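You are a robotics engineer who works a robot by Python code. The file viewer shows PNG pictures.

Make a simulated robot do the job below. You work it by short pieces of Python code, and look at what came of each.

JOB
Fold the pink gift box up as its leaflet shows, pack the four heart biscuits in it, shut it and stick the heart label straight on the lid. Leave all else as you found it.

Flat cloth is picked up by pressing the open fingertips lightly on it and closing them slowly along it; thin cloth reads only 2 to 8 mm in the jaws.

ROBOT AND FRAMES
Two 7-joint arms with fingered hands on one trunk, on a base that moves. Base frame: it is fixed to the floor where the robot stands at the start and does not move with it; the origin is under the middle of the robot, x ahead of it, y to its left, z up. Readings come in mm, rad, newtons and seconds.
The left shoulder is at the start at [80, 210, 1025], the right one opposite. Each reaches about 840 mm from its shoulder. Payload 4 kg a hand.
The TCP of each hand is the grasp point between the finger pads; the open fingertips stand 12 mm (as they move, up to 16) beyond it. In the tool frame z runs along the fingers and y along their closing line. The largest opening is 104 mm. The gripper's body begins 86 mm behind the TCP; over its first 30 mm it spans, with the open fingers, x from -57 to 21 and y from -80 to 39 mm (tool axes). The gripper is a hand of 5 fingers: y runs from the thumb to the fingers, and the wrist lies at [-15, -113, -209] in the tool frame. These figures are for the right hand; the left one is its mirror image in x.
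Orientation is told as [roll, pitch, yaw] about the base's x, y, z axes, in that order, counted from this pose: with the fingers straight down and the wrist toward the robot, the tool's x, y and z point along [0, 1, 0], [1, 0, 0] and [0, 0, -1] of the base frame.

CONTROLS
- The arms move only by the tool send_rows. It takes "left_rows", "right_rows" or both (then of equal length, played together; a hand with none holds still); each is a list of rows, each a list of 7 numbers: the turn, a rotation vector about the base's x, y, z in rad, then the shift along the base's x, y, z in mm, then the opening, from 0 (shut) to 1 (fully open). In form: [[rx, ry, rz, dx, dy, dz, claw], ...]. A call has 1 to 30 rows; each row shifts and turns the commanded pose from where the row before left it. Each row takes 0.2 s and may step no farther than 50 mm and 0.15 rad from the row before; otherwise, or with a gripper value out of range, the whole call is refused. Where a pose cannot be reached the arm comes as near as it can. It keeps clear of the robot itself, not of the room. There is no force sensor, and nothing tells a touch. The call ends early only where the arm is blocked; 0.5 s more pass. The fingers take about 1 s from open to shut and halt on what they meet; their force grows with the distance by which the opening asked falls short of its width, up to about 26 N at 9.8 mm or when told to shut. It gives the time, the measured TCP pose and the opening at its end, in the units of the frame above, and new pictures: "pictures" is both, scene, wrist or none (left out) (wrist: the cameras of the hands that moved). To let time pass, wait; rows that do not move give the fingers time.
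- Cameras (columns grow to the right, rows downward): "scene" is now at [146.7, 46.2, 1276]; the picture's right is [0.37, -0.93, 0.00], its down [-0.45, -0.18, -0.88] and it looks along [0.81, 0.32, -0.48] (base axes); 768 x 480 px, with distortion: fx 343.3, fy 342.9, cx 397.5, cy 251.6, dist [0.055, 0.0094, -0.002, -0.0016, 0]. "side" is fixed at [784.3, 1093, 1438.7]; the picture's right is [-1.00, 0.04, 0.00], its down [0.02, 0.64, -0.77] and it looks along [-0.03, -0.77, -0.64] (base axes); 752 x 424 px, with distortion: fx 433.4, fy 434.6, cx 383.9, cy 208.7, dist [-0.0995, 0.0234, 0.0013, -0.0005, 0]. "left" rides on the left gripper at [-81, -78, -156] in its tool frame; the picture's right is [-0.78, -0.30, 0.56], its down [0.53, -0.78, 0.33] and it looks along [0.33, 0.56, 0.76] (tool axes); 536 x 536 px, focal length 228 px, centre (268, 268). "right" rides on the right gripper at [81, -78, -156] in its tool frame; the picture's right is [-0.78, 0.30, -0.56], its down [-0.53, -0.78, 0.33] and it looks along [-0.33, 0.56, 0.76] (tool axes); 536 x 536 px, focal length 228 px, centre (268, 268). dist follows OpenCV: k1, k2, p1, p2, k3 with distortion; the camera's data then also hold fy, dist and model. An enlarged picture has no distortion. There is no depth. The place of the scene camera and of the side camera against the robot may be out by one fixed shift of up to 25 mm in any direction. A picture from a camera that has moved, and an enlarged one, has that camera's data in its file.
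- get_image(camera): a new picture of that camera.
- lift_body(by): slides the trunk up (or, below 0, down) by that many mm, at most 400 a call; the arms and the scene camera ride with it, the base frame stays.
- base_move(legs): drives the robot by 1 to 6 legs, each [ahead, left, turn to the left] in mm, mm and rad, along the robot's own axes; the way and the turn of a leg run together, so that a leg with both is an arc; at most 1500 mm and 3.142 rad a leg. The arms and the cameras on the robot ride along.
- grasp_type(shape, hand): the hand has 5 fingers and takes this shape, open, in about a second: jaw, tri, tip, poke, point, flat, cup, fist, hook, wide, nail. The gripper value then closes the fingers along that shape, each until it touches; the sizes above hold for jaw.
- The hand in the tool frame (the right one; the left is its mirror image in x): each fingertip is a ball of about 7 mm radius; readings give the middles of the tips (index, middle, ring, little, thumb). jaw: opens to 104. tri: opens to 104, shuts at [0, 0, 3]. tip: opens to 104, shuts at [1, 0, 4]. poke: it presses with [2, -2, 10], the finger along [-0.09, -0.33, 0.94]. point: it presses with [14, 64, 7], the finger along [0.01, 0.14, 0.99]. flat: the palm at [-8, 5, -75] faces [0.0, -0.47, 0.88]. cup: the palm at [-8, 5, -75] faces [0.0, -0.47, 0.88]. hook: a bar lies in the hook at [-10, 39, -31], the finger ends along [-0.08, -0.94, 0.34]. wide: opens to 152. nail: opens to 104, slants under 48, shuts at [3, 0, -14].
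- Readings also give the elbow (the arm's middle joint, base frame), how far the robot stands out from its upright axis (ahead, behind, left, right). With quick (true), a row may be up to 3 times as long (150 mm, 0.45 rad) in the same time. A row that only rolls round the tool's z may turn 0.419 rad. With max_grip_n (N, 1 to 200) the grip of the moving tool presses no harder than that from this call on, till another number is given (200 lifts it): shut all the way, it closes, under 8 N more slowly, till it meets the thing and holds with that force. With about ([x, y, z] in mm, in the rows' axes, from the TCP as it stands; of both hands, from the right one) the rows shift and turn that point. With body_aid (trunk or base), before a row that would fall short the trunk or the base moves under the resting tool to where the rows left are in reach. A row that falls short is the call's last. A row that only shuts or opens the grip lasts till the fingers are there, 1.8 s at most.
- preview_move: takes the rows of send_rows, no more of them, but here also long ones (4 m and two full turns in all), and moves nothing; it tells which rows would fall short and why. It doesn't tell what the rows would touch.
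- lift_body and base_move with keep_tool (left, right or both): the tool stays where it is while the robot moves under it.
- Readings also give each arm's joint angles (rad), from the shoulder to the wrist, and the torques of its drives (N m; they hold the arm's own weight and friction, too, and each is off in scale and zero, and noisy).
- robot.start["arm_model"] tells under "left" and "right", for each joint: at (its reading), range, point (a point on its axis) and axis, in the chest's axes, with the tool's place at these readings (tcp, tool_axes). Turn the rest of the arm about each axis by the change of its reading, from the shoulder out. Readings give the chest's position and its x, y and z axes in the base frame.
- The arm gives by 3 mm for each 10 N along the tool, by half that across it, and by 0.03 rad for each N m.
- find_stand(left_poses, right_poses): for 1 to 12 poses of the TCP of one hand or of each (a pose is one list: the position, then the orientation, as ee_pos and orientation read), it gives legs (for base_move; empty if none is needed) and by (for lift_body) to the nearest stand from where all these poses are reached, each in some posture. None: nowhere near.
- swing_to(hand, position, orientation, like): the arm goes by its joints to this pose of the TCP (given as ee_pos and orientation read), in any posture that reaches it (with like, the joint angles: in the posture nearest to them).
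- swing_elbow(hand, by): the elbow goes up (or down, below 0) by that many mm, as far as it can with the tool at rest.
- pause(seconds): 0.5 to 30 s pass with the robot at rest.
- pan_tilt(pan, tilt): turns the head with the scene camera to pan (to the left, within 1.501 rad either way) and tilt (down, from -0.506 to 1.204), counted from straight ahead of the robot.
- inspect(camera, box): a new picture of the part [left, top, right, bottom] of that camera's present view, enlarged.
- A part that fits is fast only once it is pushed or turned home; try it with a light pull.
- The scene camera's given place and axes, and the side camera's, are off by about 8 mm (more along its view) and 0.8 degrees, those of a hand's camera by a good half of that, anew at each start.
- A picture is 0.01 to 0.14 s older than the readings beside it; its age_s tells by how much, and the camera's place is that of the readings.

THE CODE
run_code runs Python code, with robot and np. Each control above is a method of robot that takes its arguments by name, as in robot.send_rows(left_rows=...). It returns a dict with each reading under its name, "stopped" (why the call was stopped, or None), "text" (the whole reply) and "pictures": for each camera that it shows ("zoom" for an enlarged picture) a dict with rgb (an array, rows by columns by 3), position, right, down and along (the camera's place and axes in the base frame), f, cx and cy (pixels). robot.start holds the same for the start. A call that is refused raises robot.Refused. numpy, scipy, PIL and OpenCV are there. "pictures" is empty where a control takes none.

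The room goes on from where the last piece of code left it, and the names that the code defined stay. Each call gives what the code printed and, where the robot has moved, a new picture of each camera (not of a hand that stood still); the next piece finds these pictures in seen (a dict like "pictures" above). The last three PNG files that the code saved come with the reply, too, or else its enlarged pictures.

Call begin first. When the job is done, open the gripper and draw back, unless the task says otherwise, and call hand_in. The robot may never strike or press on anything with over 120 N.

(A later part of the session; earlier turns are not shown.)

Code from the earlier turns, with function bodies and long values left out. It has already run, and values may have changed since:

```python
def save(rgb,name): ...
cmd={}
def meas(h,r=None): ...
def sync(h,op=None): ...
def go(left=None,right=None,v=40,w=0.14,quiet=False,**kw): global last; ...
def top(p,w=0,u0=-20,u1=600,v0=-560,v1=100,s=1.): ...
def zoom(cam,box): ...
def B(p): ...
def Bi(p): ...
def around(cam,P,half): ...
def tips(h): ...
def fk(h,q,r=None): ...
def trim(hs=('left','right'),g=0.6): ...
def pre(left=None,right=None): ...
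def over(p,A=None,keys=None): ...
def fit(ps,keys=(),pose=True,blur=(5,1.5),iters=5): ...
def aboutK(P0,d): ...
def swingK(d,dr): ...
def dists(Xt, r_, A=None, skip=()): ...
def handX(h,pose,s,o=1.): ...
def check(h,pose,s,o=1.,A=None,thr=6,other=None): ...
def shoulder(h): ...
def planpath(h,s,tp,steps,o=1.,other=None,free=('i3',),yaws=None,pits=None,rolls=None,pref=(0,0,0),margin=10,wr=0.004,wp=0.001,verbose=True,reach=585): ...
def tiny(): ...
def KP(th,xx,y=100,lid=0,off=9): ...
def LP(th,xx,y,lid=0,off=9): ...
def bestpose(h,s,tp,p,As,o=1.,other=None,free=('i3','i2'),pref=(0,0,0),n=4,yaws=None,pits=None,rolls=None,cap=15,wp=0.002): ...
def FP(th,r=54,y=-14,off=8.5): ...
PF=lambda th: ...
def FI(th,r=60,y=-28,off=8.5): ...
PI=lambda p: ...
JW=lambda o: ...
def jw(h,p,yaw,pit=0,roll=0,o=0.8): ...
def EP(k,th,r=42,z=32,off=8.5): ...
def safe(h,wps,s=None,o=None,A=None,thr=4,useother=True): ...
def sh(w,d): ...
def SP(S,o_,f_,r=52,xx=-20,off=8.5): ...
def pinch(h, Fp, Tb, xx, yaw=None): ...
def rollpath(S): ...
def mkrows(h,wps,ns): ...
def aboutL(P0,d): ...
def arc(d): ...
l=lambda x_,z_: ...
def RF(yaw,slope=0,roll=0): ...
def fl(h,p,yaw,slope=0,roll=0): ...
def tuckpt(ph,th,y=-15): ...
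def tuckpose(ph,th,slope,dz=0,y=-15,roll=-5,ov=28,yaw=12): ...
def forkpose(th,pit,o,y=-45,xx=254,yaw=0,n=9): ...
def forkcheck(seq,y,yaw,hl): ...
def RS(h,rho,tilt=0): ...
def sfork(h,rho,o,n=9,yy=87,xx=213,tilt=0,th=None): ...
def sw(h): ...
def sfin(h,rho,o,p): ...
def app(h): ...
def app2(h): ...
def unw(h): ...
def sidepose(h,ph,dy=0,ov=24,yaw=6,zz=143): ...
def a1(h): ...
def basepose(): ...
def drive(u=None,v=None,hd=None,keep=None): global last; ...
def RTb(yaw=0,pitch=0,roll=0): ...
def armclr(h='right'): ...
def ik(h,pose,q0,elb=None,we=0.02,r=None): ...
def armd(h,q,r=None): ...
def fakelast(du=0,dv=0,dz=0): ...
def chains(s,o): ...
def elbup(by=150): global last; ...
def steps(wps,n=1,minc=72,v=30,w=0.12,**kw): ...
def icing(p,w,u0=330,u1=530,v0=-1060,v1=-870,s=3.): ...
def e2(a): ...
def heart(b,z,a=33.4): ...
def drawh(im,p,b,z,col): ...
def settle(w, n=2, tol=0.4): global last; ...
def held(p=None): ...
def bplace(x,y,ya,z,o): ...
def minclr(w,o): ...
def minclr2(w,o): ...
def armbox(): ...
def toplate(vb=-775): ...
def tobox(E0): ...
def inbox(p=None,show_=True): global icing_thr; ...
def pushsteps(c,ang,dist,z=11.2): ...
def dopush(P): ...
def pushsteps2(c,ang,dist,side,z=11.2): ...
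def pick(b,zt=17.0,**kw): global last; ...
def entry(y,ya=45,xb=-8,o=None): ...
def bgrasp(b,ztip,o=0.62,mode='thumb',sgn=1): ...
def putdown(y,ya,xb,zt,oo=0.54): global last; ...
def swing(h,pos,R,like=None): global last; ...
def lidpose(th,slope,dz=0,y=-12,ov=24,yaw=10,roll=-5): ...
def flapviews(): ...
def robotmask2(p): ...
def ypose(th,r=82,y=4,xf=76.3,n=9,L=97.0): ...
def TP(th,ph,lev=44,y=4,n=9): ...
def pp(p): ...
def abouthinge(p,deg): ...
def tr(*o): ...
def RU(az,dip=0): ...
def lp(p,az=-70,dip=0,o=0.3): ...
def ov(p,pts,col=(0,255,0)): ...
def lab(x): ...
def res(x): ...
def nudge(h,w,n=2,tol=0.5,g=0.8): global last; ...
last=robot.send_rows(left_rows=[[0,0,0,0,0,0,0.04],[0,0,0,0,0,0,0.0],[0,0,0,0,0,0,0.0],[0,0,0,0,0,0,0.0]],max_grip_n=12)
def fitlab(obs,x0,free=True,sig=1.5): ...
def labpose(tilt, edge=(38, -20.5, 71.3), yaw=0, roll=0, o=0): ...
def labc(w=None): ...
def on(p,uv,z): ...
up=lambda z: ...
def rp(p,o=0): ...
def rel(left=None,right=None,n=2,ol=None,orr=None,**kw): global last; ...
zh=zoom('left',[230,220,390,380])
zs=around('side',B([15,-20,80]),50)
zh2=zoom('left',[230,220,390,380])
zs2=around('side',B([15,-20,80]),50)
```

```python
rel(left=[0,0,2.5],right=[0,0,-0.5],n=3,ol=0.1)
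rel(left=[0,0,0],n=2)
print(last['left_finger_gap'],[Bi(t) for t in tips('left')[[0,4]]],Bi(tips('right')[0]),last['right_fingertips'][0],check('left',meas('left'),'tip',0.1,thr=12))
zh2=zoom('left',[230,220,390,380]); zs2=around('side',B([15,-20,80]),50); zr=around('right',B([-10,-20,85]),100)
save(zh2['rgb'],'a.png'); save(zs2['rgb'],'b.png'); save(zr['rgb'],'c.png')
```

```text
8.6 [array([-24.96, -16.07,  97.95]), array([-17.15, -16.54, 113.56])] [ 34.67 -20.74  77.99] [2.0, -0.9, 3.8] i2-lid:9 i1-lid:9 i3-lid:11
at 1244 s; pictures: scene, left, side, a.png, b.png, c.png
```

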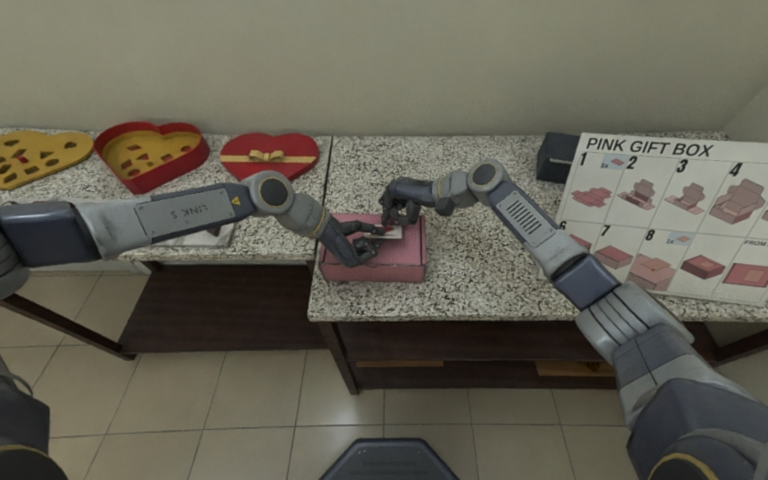

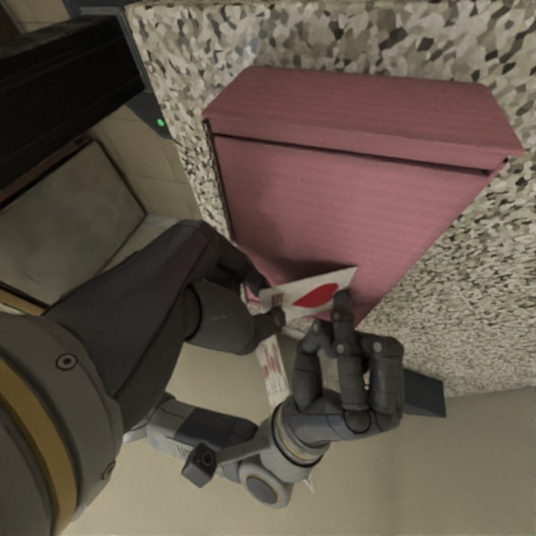

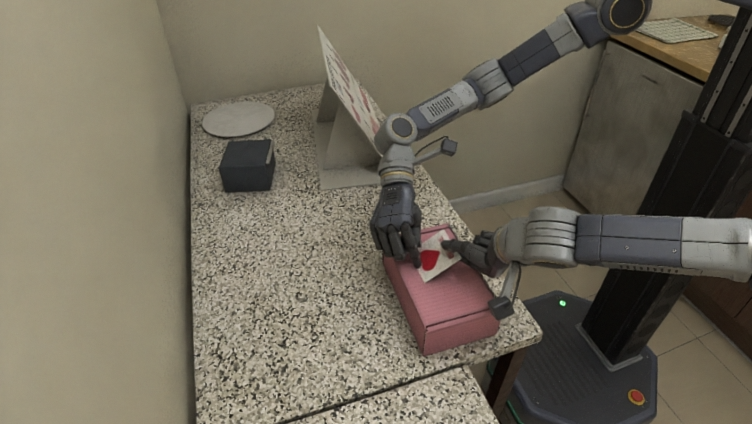

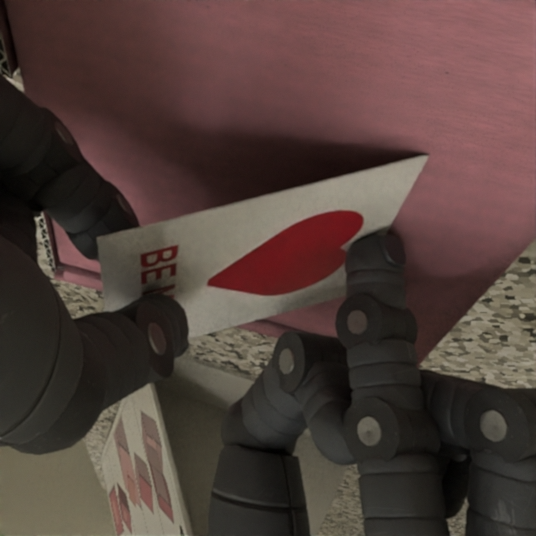

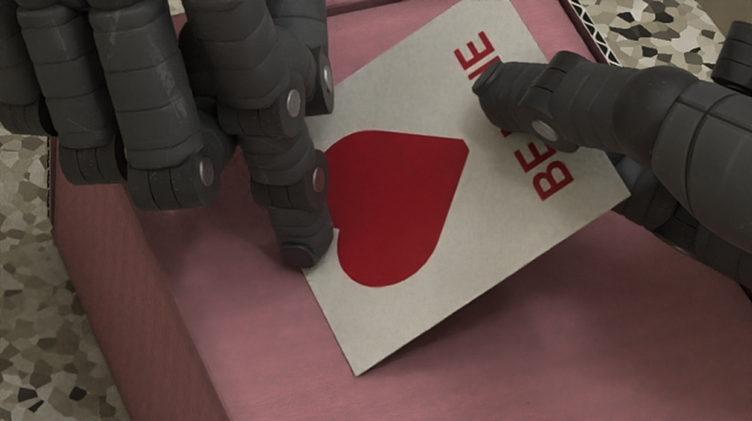

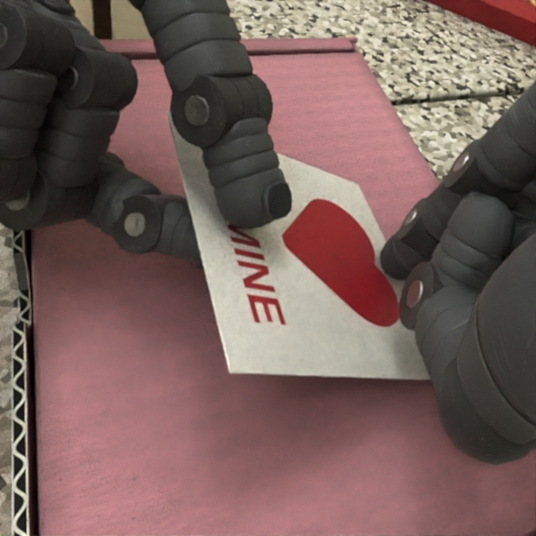

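```python
zc=around('scene',B([0,0,71]),66); zs2=around('side',B([10,-20,85]),62); zr=around('right',B([-10,-20,85]),100); zh2=zoom('left',[230,220,390,380])
save(top(zc,71,u0=50,u1=220,v0=-270,v1=-20,s=4),'a.png'); save(zs2['rgb'],'b.png'); save(zc['rgb'],'c.png')
```

```text
at 1244 s; pictures: a.png, b.png, c.png
```

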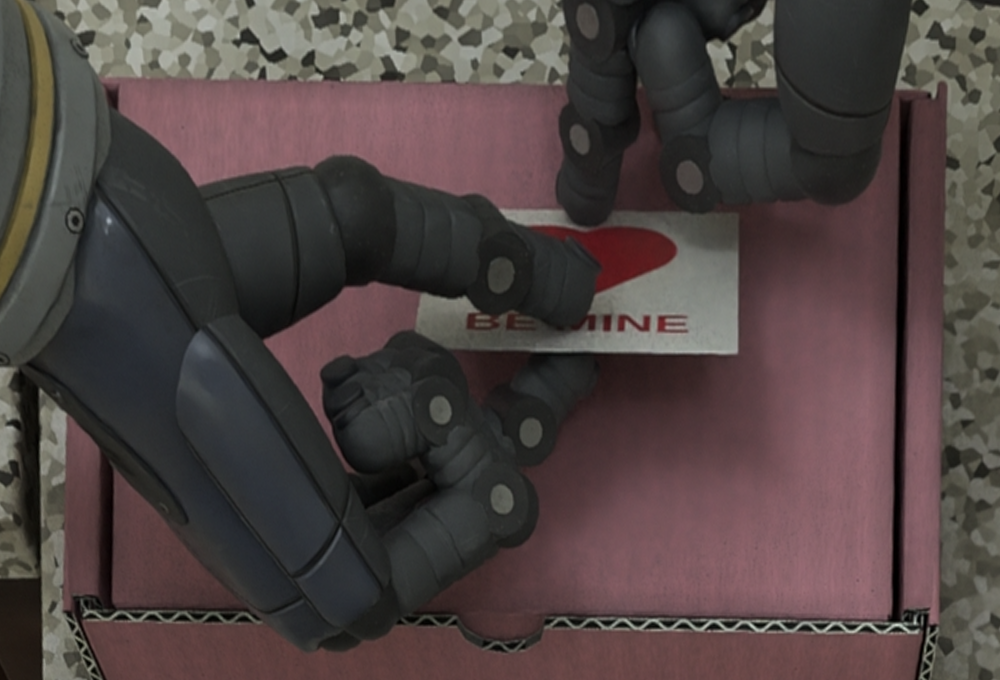

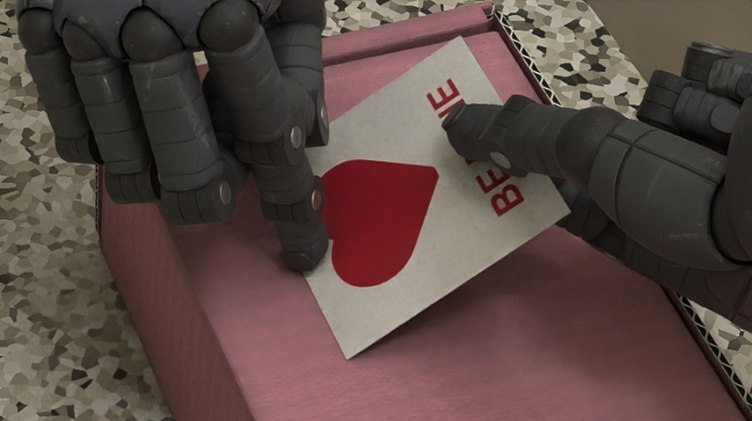

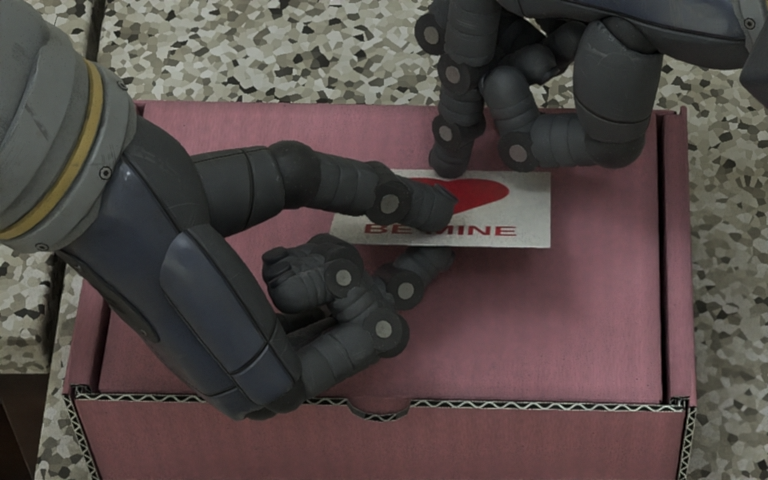

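```python
rel(right=[0,0,10],n=4)
rel(left=[0.3,0,-4.5],n=4)
print([Bi(t) for t in tips('left')[[0,4]]],Bi(tips('right')[0]),check('left',meas('left'),'tip',0.1,thr=12))
zc=around('scene',B([0,0,71]),66); zs2=around('side',B([10,-20,85]),62); zs3=around('side',B([0,0,71]),95)
save(top(zc,71,u0=50,u1=220,v0=-270,v1=-20,s=4),'a.png'); save(top(zs3,71,u0=50,u1=220,v0=-270,v1=-20,s=4),'b.png'); save(zs2['rgb'],'c.png')
```

```text
[array([-26.96, -19.56,  90.1 ]), array([-15.73, -18.19, 110.94])] [ 33.96 -19.48  88.38] m1-F:8 i1-F:9 i2-lid:4 i1-lid:4 i3-lid:6 i1-tuck:9 m1-tuck:10 i2-tuck:12
at 1247 s; pictures: scene, right, left, side, a.png, b.png, c.png
```

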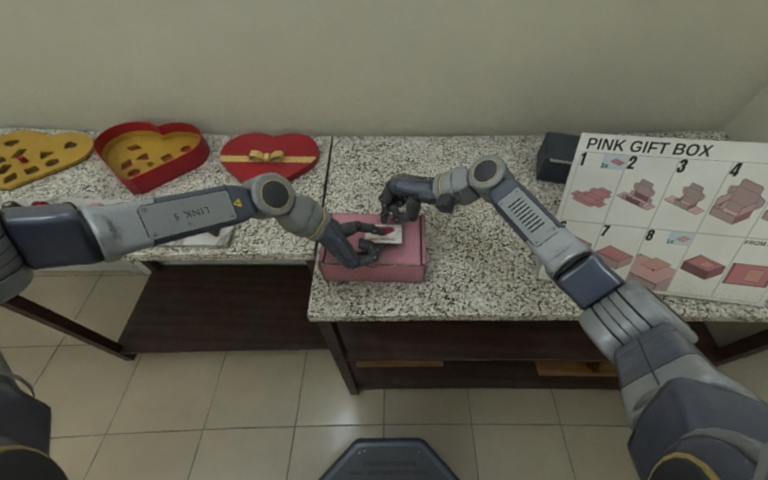

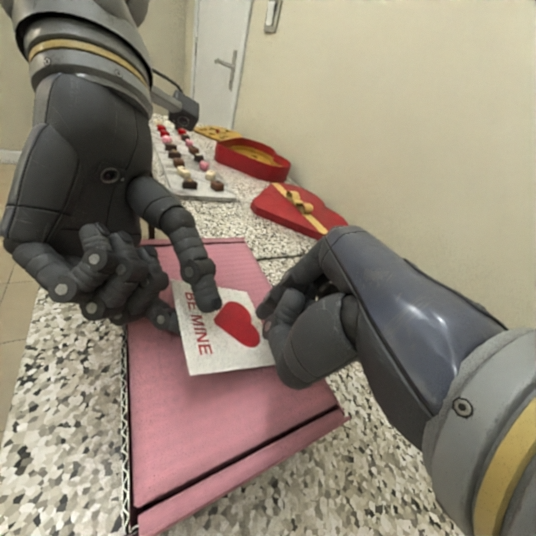

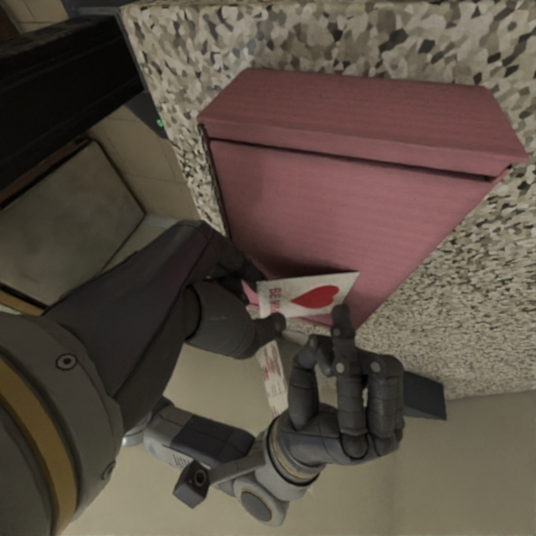

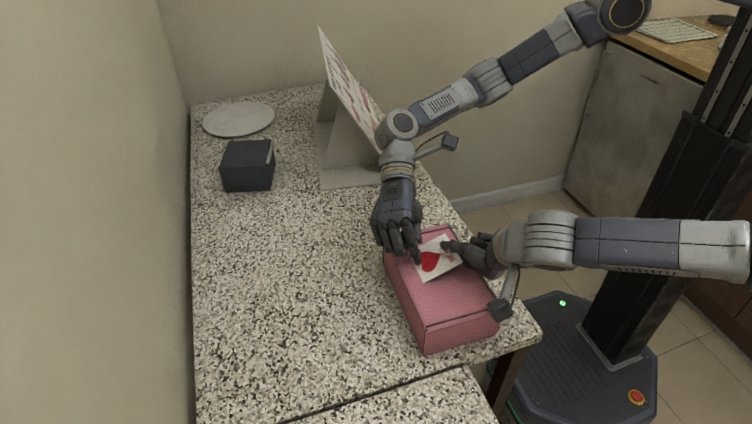

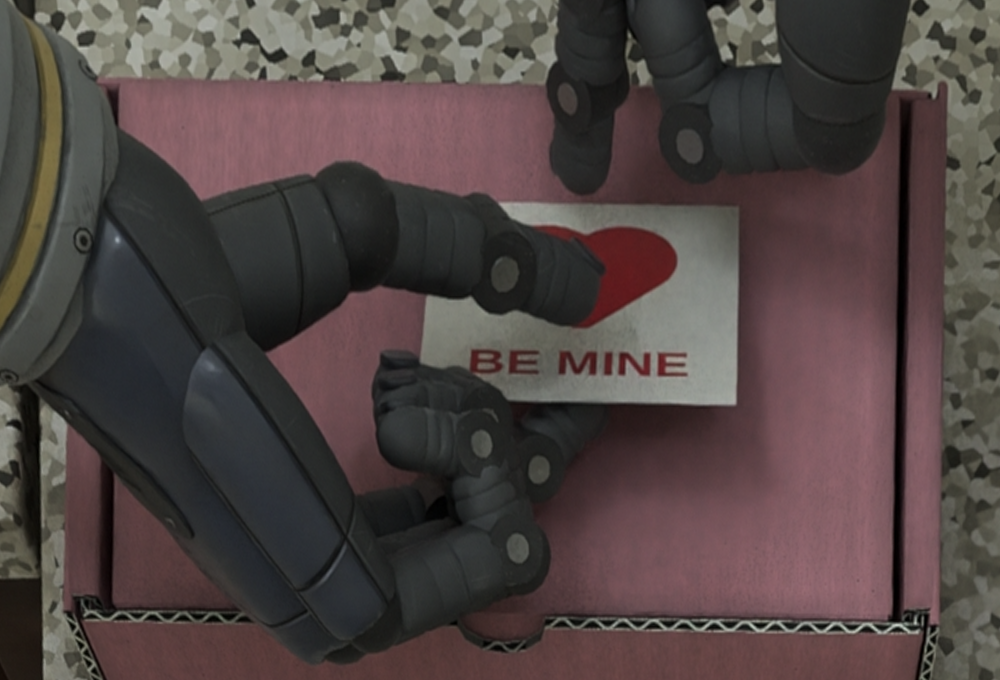

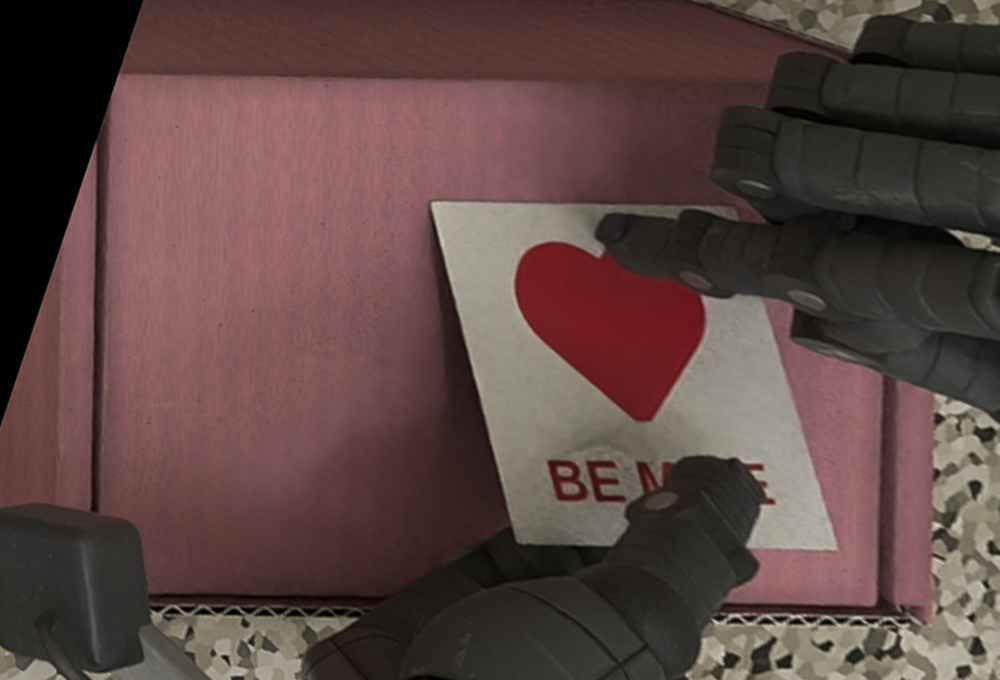

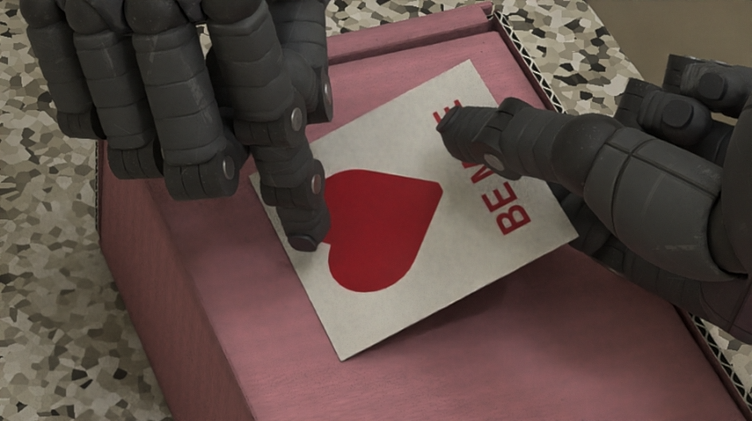

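```python
rel(right=[-6.2,-0.5,0],n=3); print(Bi(tips('right')[0]),last['right_joint torques'])
rel(right=[0,0,-4.5],n=4); print(Bi(tips('right')[0]),last['right_fingertips'][0],last['right_joint torques'])
rel(right=[0,0,-2],n=2); print(Bi(tips('right')[0]),last['right_fingertips'][0],last['right_joint torques'])
print([Bi(t) for t in tips('left')[[0,4]]])
zc=around('scene',B([0,0,71]),66); zs2=around('side',B([10,-20,85]),62)
save(top(zc,71,u0=50,u1=220,v0=-270,v1=-20,s=4),'a.png'); save(zs2['rgb'],'c.png')
```

```text
[ 27.29 -20.73  88.78] [0.75, 15.1, 3.2, 3.34, 0.76, 0.36, 0.03]
[ 27.72 -20.64  83.89] [2.2, 0.0, 3.3] [0.64, 15.55, 3.57, 3.96, 0.75, 0.44, 0.02]
[ 29.06 -20.3   81.38] [2.2, 0.0, 3.3] [0.57, 15.35, 3.23, 3.01, 0.79, 0.43, 0.07]
[array([-26.96, -19.56,  90.2 ]), array([-15.73, -18.19, 111.04])]
at 1250 s; pictures: scene, right, side, a.png, c.png
```

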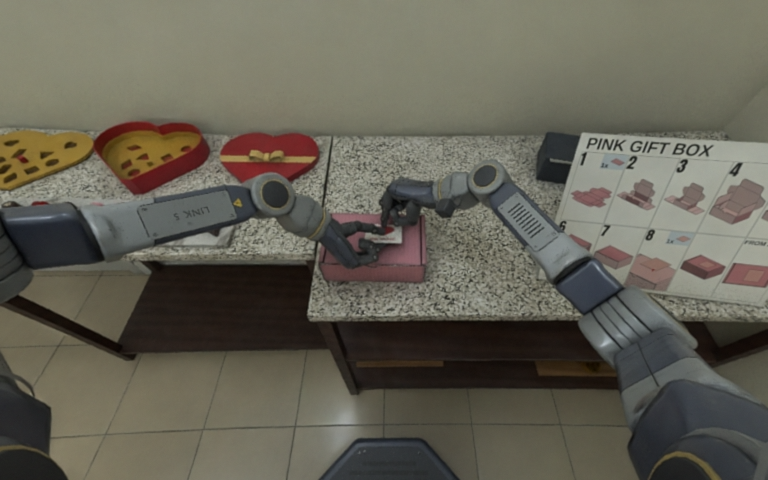

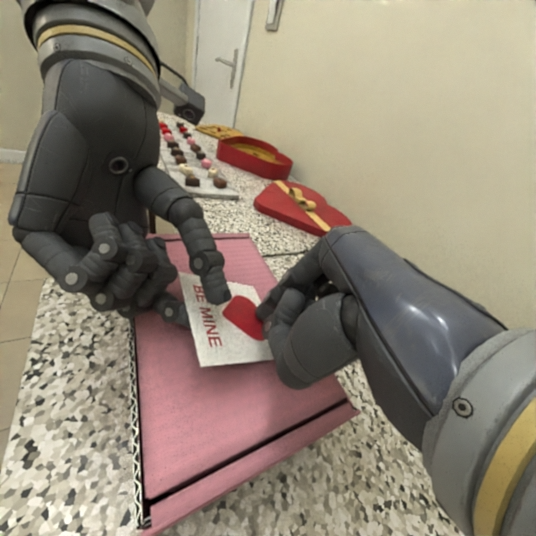

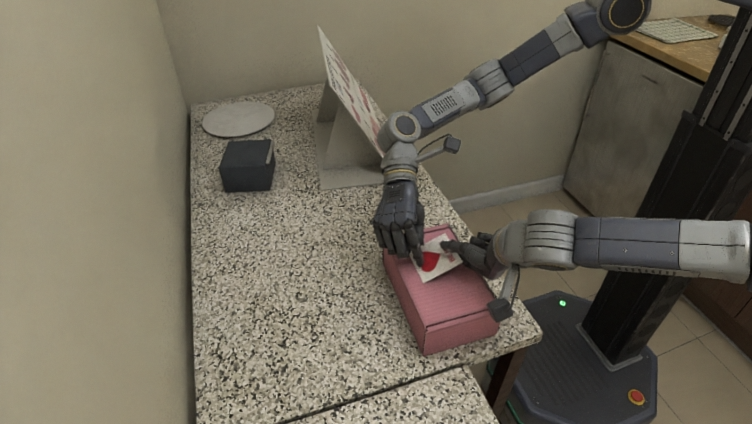

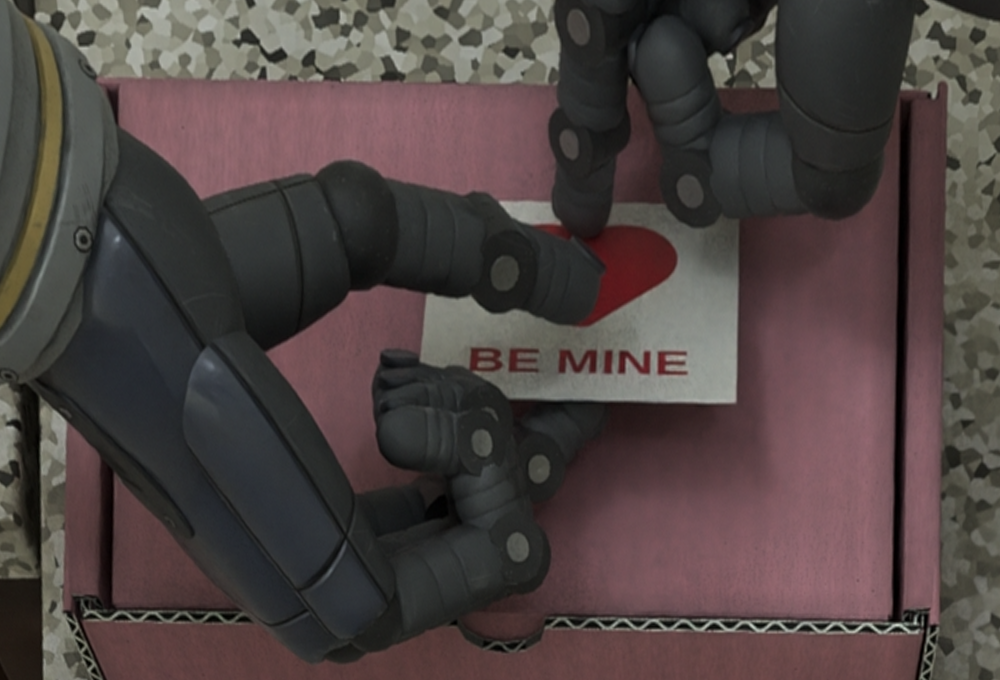

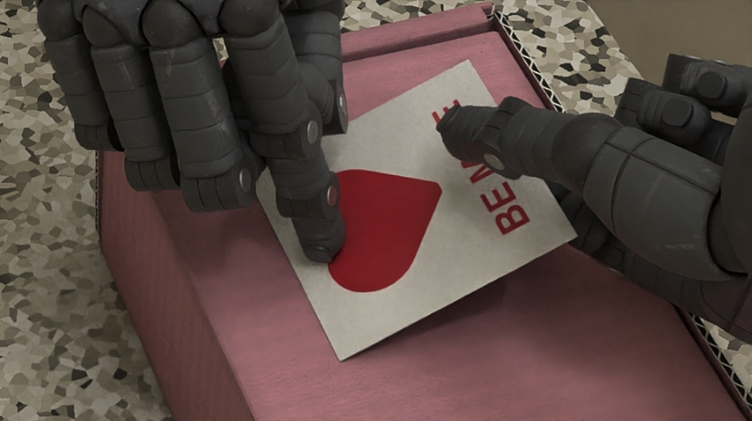

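```python
rel(left=[-7,0,0.3],right=[0,0,-1.0],n=5)
print([Bi(t) for t in tips('left')[[0,4]]],Bi(tips('right')[0]),last['right_fingertips'][0],check('left',meas('left'),'tip',0.1,thr=8))
zc=around('scene',B([0,0,71]),66); zs2=around('side',B([10,-20,85]),62)
save(top(zc,71,u0=50,u1=220,v0=-270,v1=-20,s=4),'a.png'); save(zs2['rgb'],'c.png')
```

```text
[array([-33.38, -18.14,  91.07]), array([-20.73, -17.13, 113.13])] [ 27.24 -21.24  81.08] [2.2, 0.0, 3.3] i2-lid:6 i1-lid:7
at 1251 s; pictures: scene, left, side, a.png, c.png
```

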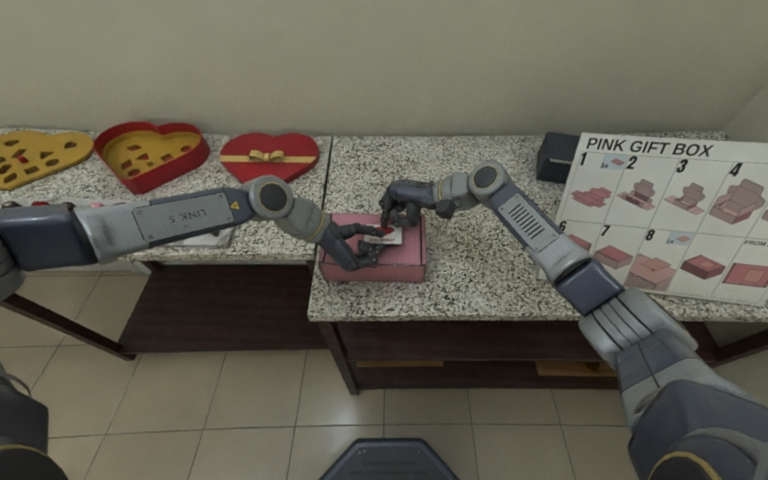

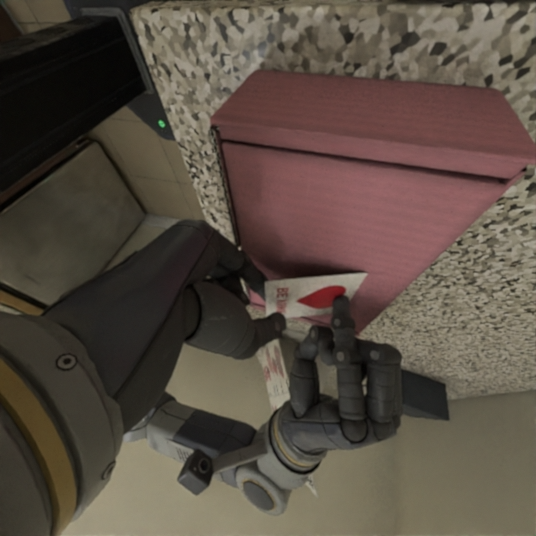

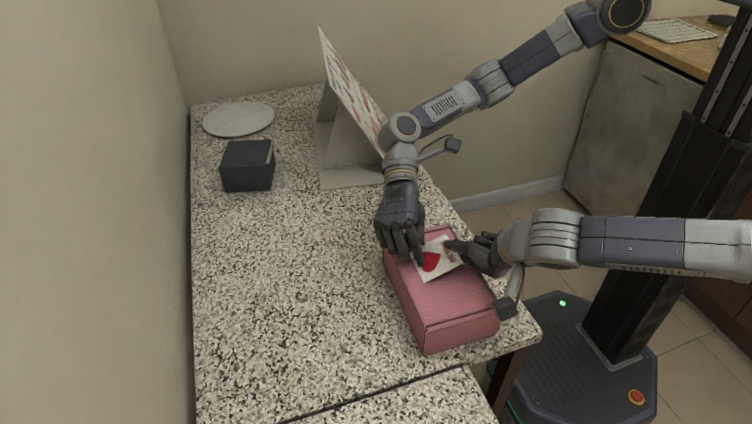

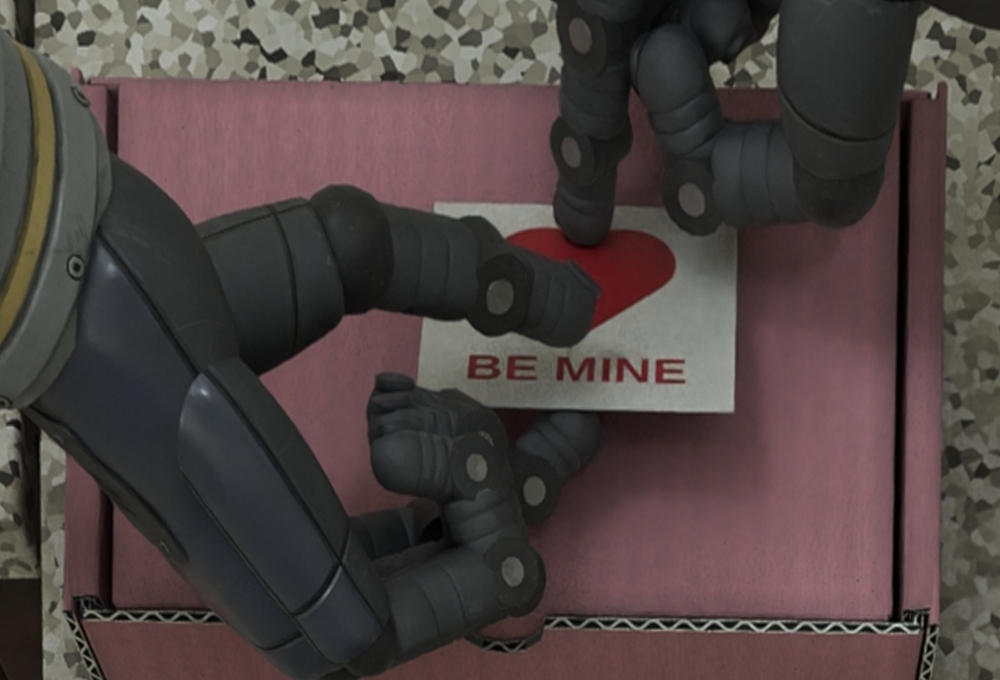

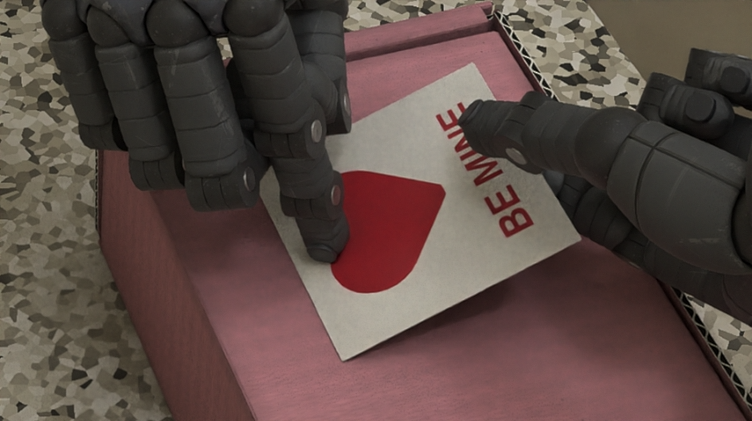

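```python
rel(left=[-8,0,-1.0],right=[0.3,0,-1.5],n=7)
print([Bi(t) for t in tips('left')[[0,4]]],Bi(tips('right')[0]),last['right_fingertips'][0],check('left',meas('left'),'tip',0.1,thr=8))
zc=around('scene',B([0,0,71]),66); zs2=around('side',B([10,-20,85]),62); zr=around('right',B([-20,-20,85]),100)
save(top(zc,71,u0=50,u1=220,v0=-270,v1=-20,s=4),'a.png'); save(zs2['rgb'],'c.png'); save(zr['rgb'],'b.png')
```

```text
[array([-41.57, -19.2 ,  88.87]), array([-28.9 , -18.17, 110.93])] [ 27.54 -20.91  79.88] [2.2, 0.0, 3.3] i1-F:5 i2-F:5 i2-lid:4 i1-lid:5 i3-lid:6 i1-tuck:6 i2-tuck:6
at 1252 s; pictures: scene, left, side, a.png, c.png, b.png
```

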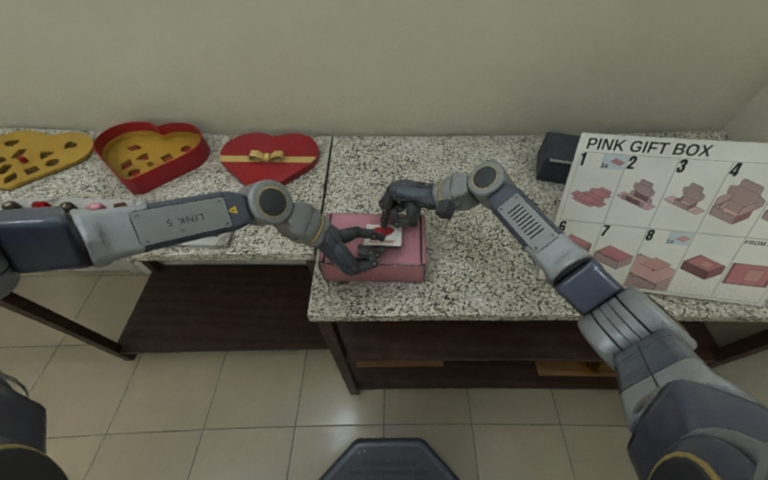

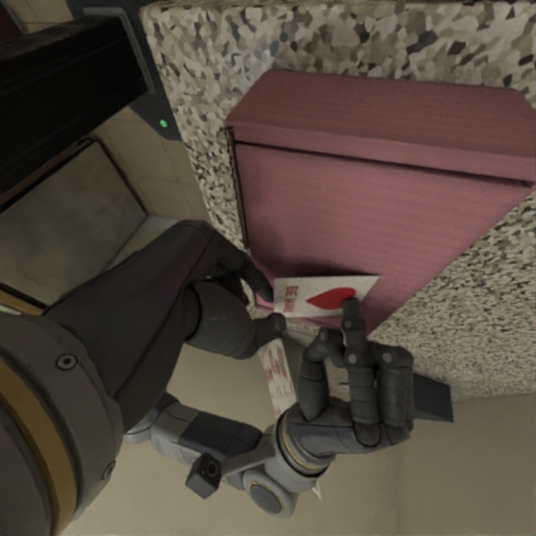

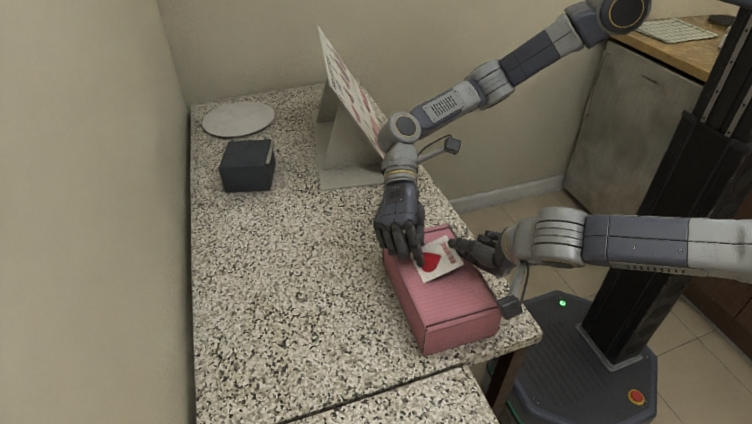

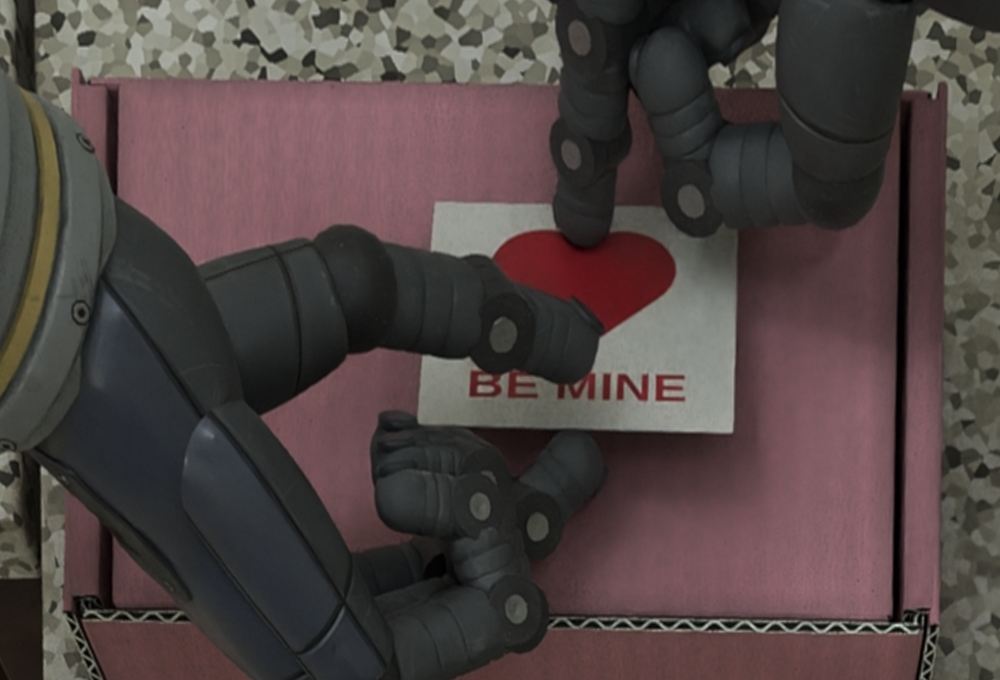

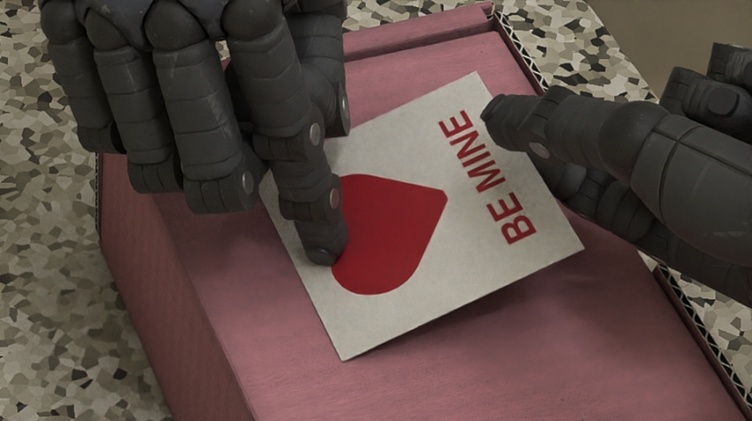

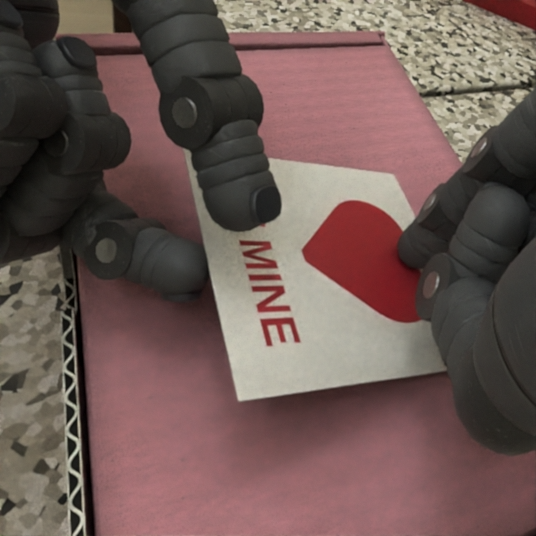

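```python
rel(left=[-10,0,0.5],right=[0.3,0,-2.2],n=8)
print([Bi(t) for t in tips('left')[[0,4]]],Bi(tips('right')[0]),last['right_fingertips'][0],check('left',meas('left'),'tip',0.1,thr=8))
zc=around('scene',B([0,0,71]),66); zs2=around('side',B([10,-20,85]),62); zr=around('right',B([-20,-20,75]),100)
save(top(zc,71,u0=50,u1=220,v0=-270,v1=-20,s=4),'a.png'); save(zs2['rgb'],'c.png'); save(zr['rgb'],'b.png')
```

```text
[array([-51.45, -19.66,  91.77]), array([-38.79, -18.65, 113.83])] [ 27.51 -20.28  78.28] [2.2, 0.0, 3.3] i2-F:7 i2-lid:7
at 1254 s; pictures: scene, left, side, a.png, c.png, b.png
```

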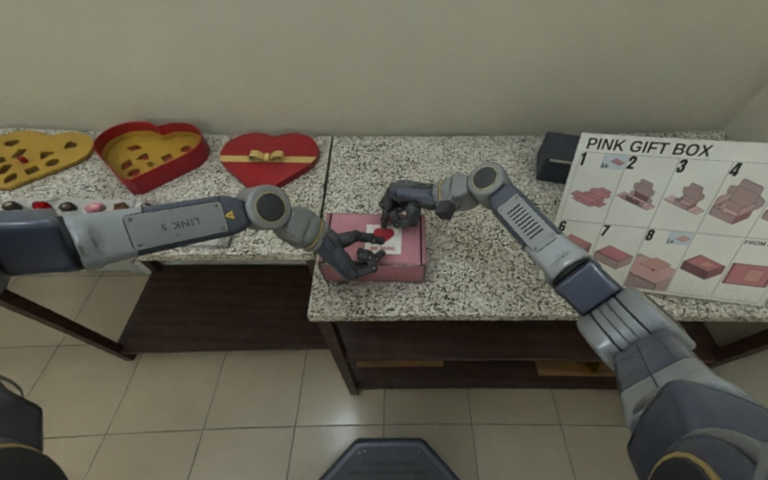

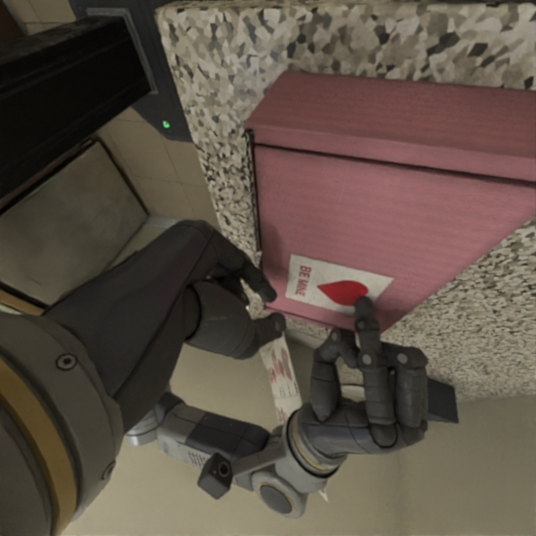

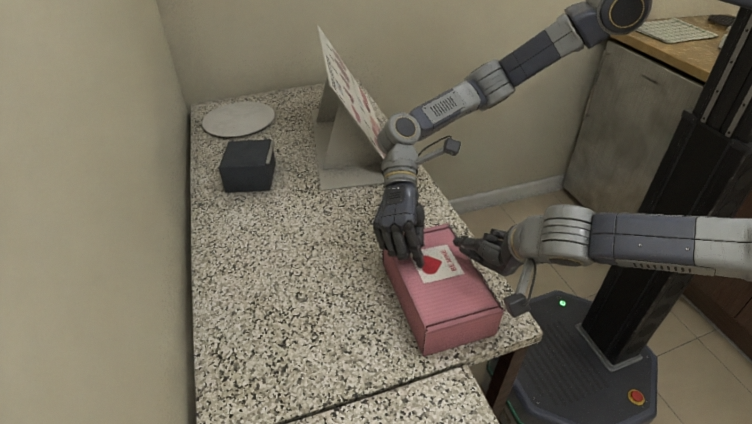

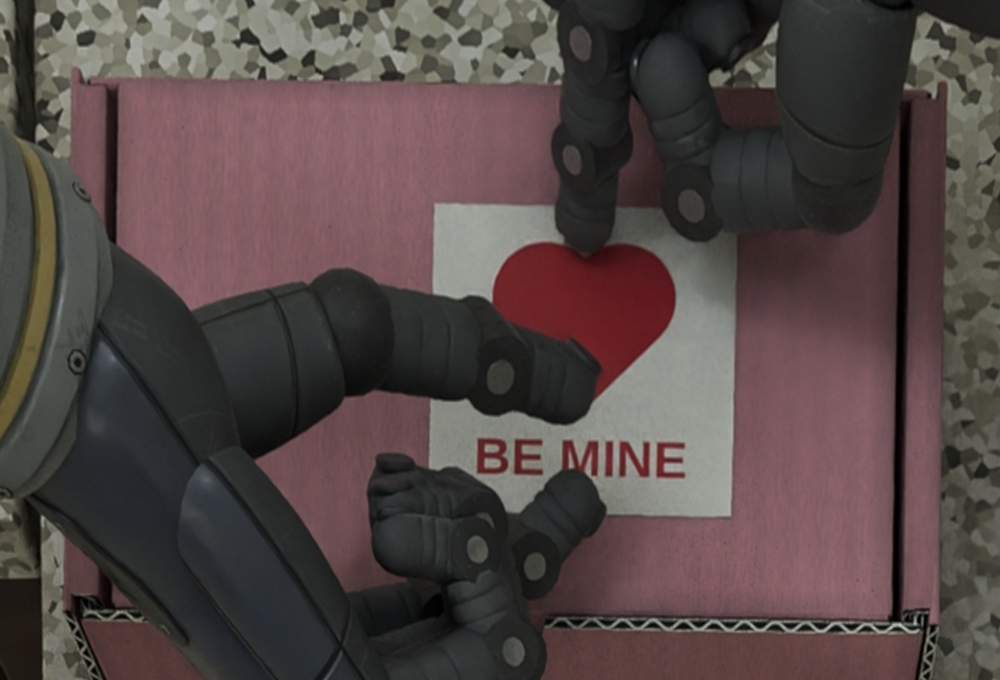

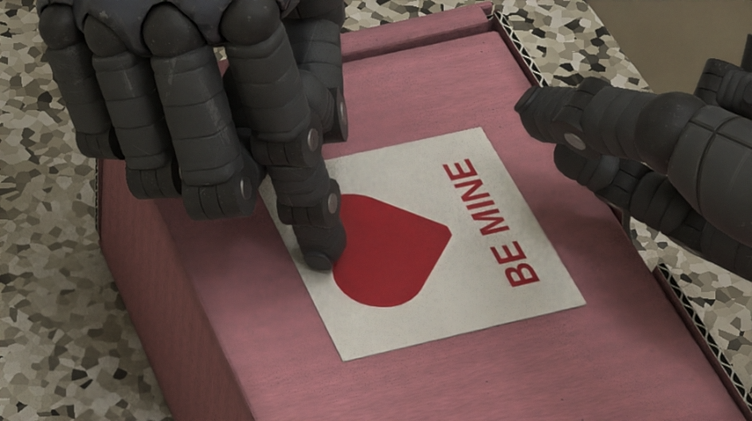

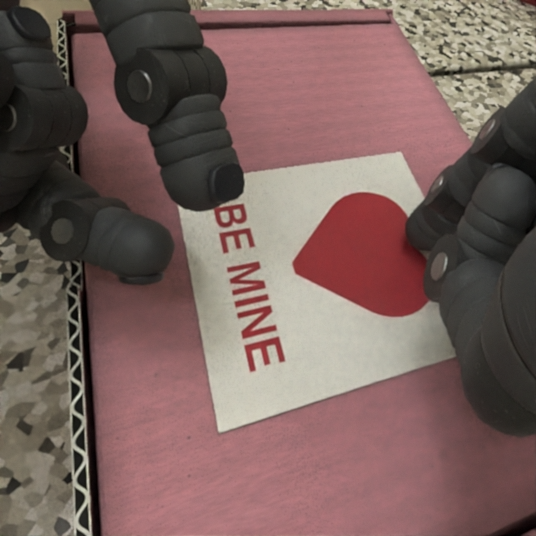

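```python
sync('left'); cmd['left'][2]=0.1
p,R=cmd['left'][0],cmd['left'][1]
wps=[(p+np.array([-8,5,25.]),R,0.1),(p+np.array([-10,90,110.]),R,0.3)]
pre(left=wps); go(left=wps,v=20)
def jac(h):
    q=np.array(last[h+'_joint angles']); P0,R0_,_=fk(h,q); J=[]
    for i in range(7):
        d=np.zeros(7); d[i]=1e-4; J.append((fk(h,q+d)[0][7]-P0[7])/1e-4/1000)
    return np.array(J)
Jz=jac('right')[:,2]; print(Jz)
tq0=np.array(last['right_joint torques']); 
def Fz(t0): 
    dt=np.array(last['right_joint torques'])-t0; return round(float(-(Jz@dt)/(Jz@Jz)),1)
for i in range(3):
    rel(right=[0,0,-1.2],n=2); print(Bi(tips('right')[0]),last['right_fingertips'][0],last['right_joint torques'],Fz(tq0))
zc=around('scene',B([0,0,71]),66); zs2=around('side',B([-10,-20,71]),80)
save(top(zc,71,u0=50,u1=220,v0=-270,v1=-20,s=4),'a.png'); save(zs2['rgb'],'c.png')
```

```text
['every row is in reach']
left pos [ 74.24 -70.67 212.2 ] err [-1.84  0.82 -2.1 ] rot err [-0.09 -0.06 -0.2 ] gap 34.0 q [0.99, 1.57, -1.75, 1.66, -0.92, 0.95, -0.35] elb [-190.03  299.62  428.3 ]
[-0.    0.37  0.31  0.3   0.16  0.05  0.03]
[ 26.52 -21.52  79.04] [2.5, -1.3, 2.1] [0.75, 13.74, 2.33, 2.29, 0.18, -0.02, -0.11] 1.8
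[ 24.34 -26.9   78.72] [3.5, -7.6, -0.7] [1.09, 13.9, 2.3, 2.66, 0.04, 0.04, -0.08] 1.4
[ 22.19 -26.7   79.01] [4.1, -8.2, -1.2] [0.32, 12.82, 1.05, 1.81, -0.29, -0.07, -0.17] 4.6
at 1259 s; pictures: scene, left, side, a.png, c.png
```

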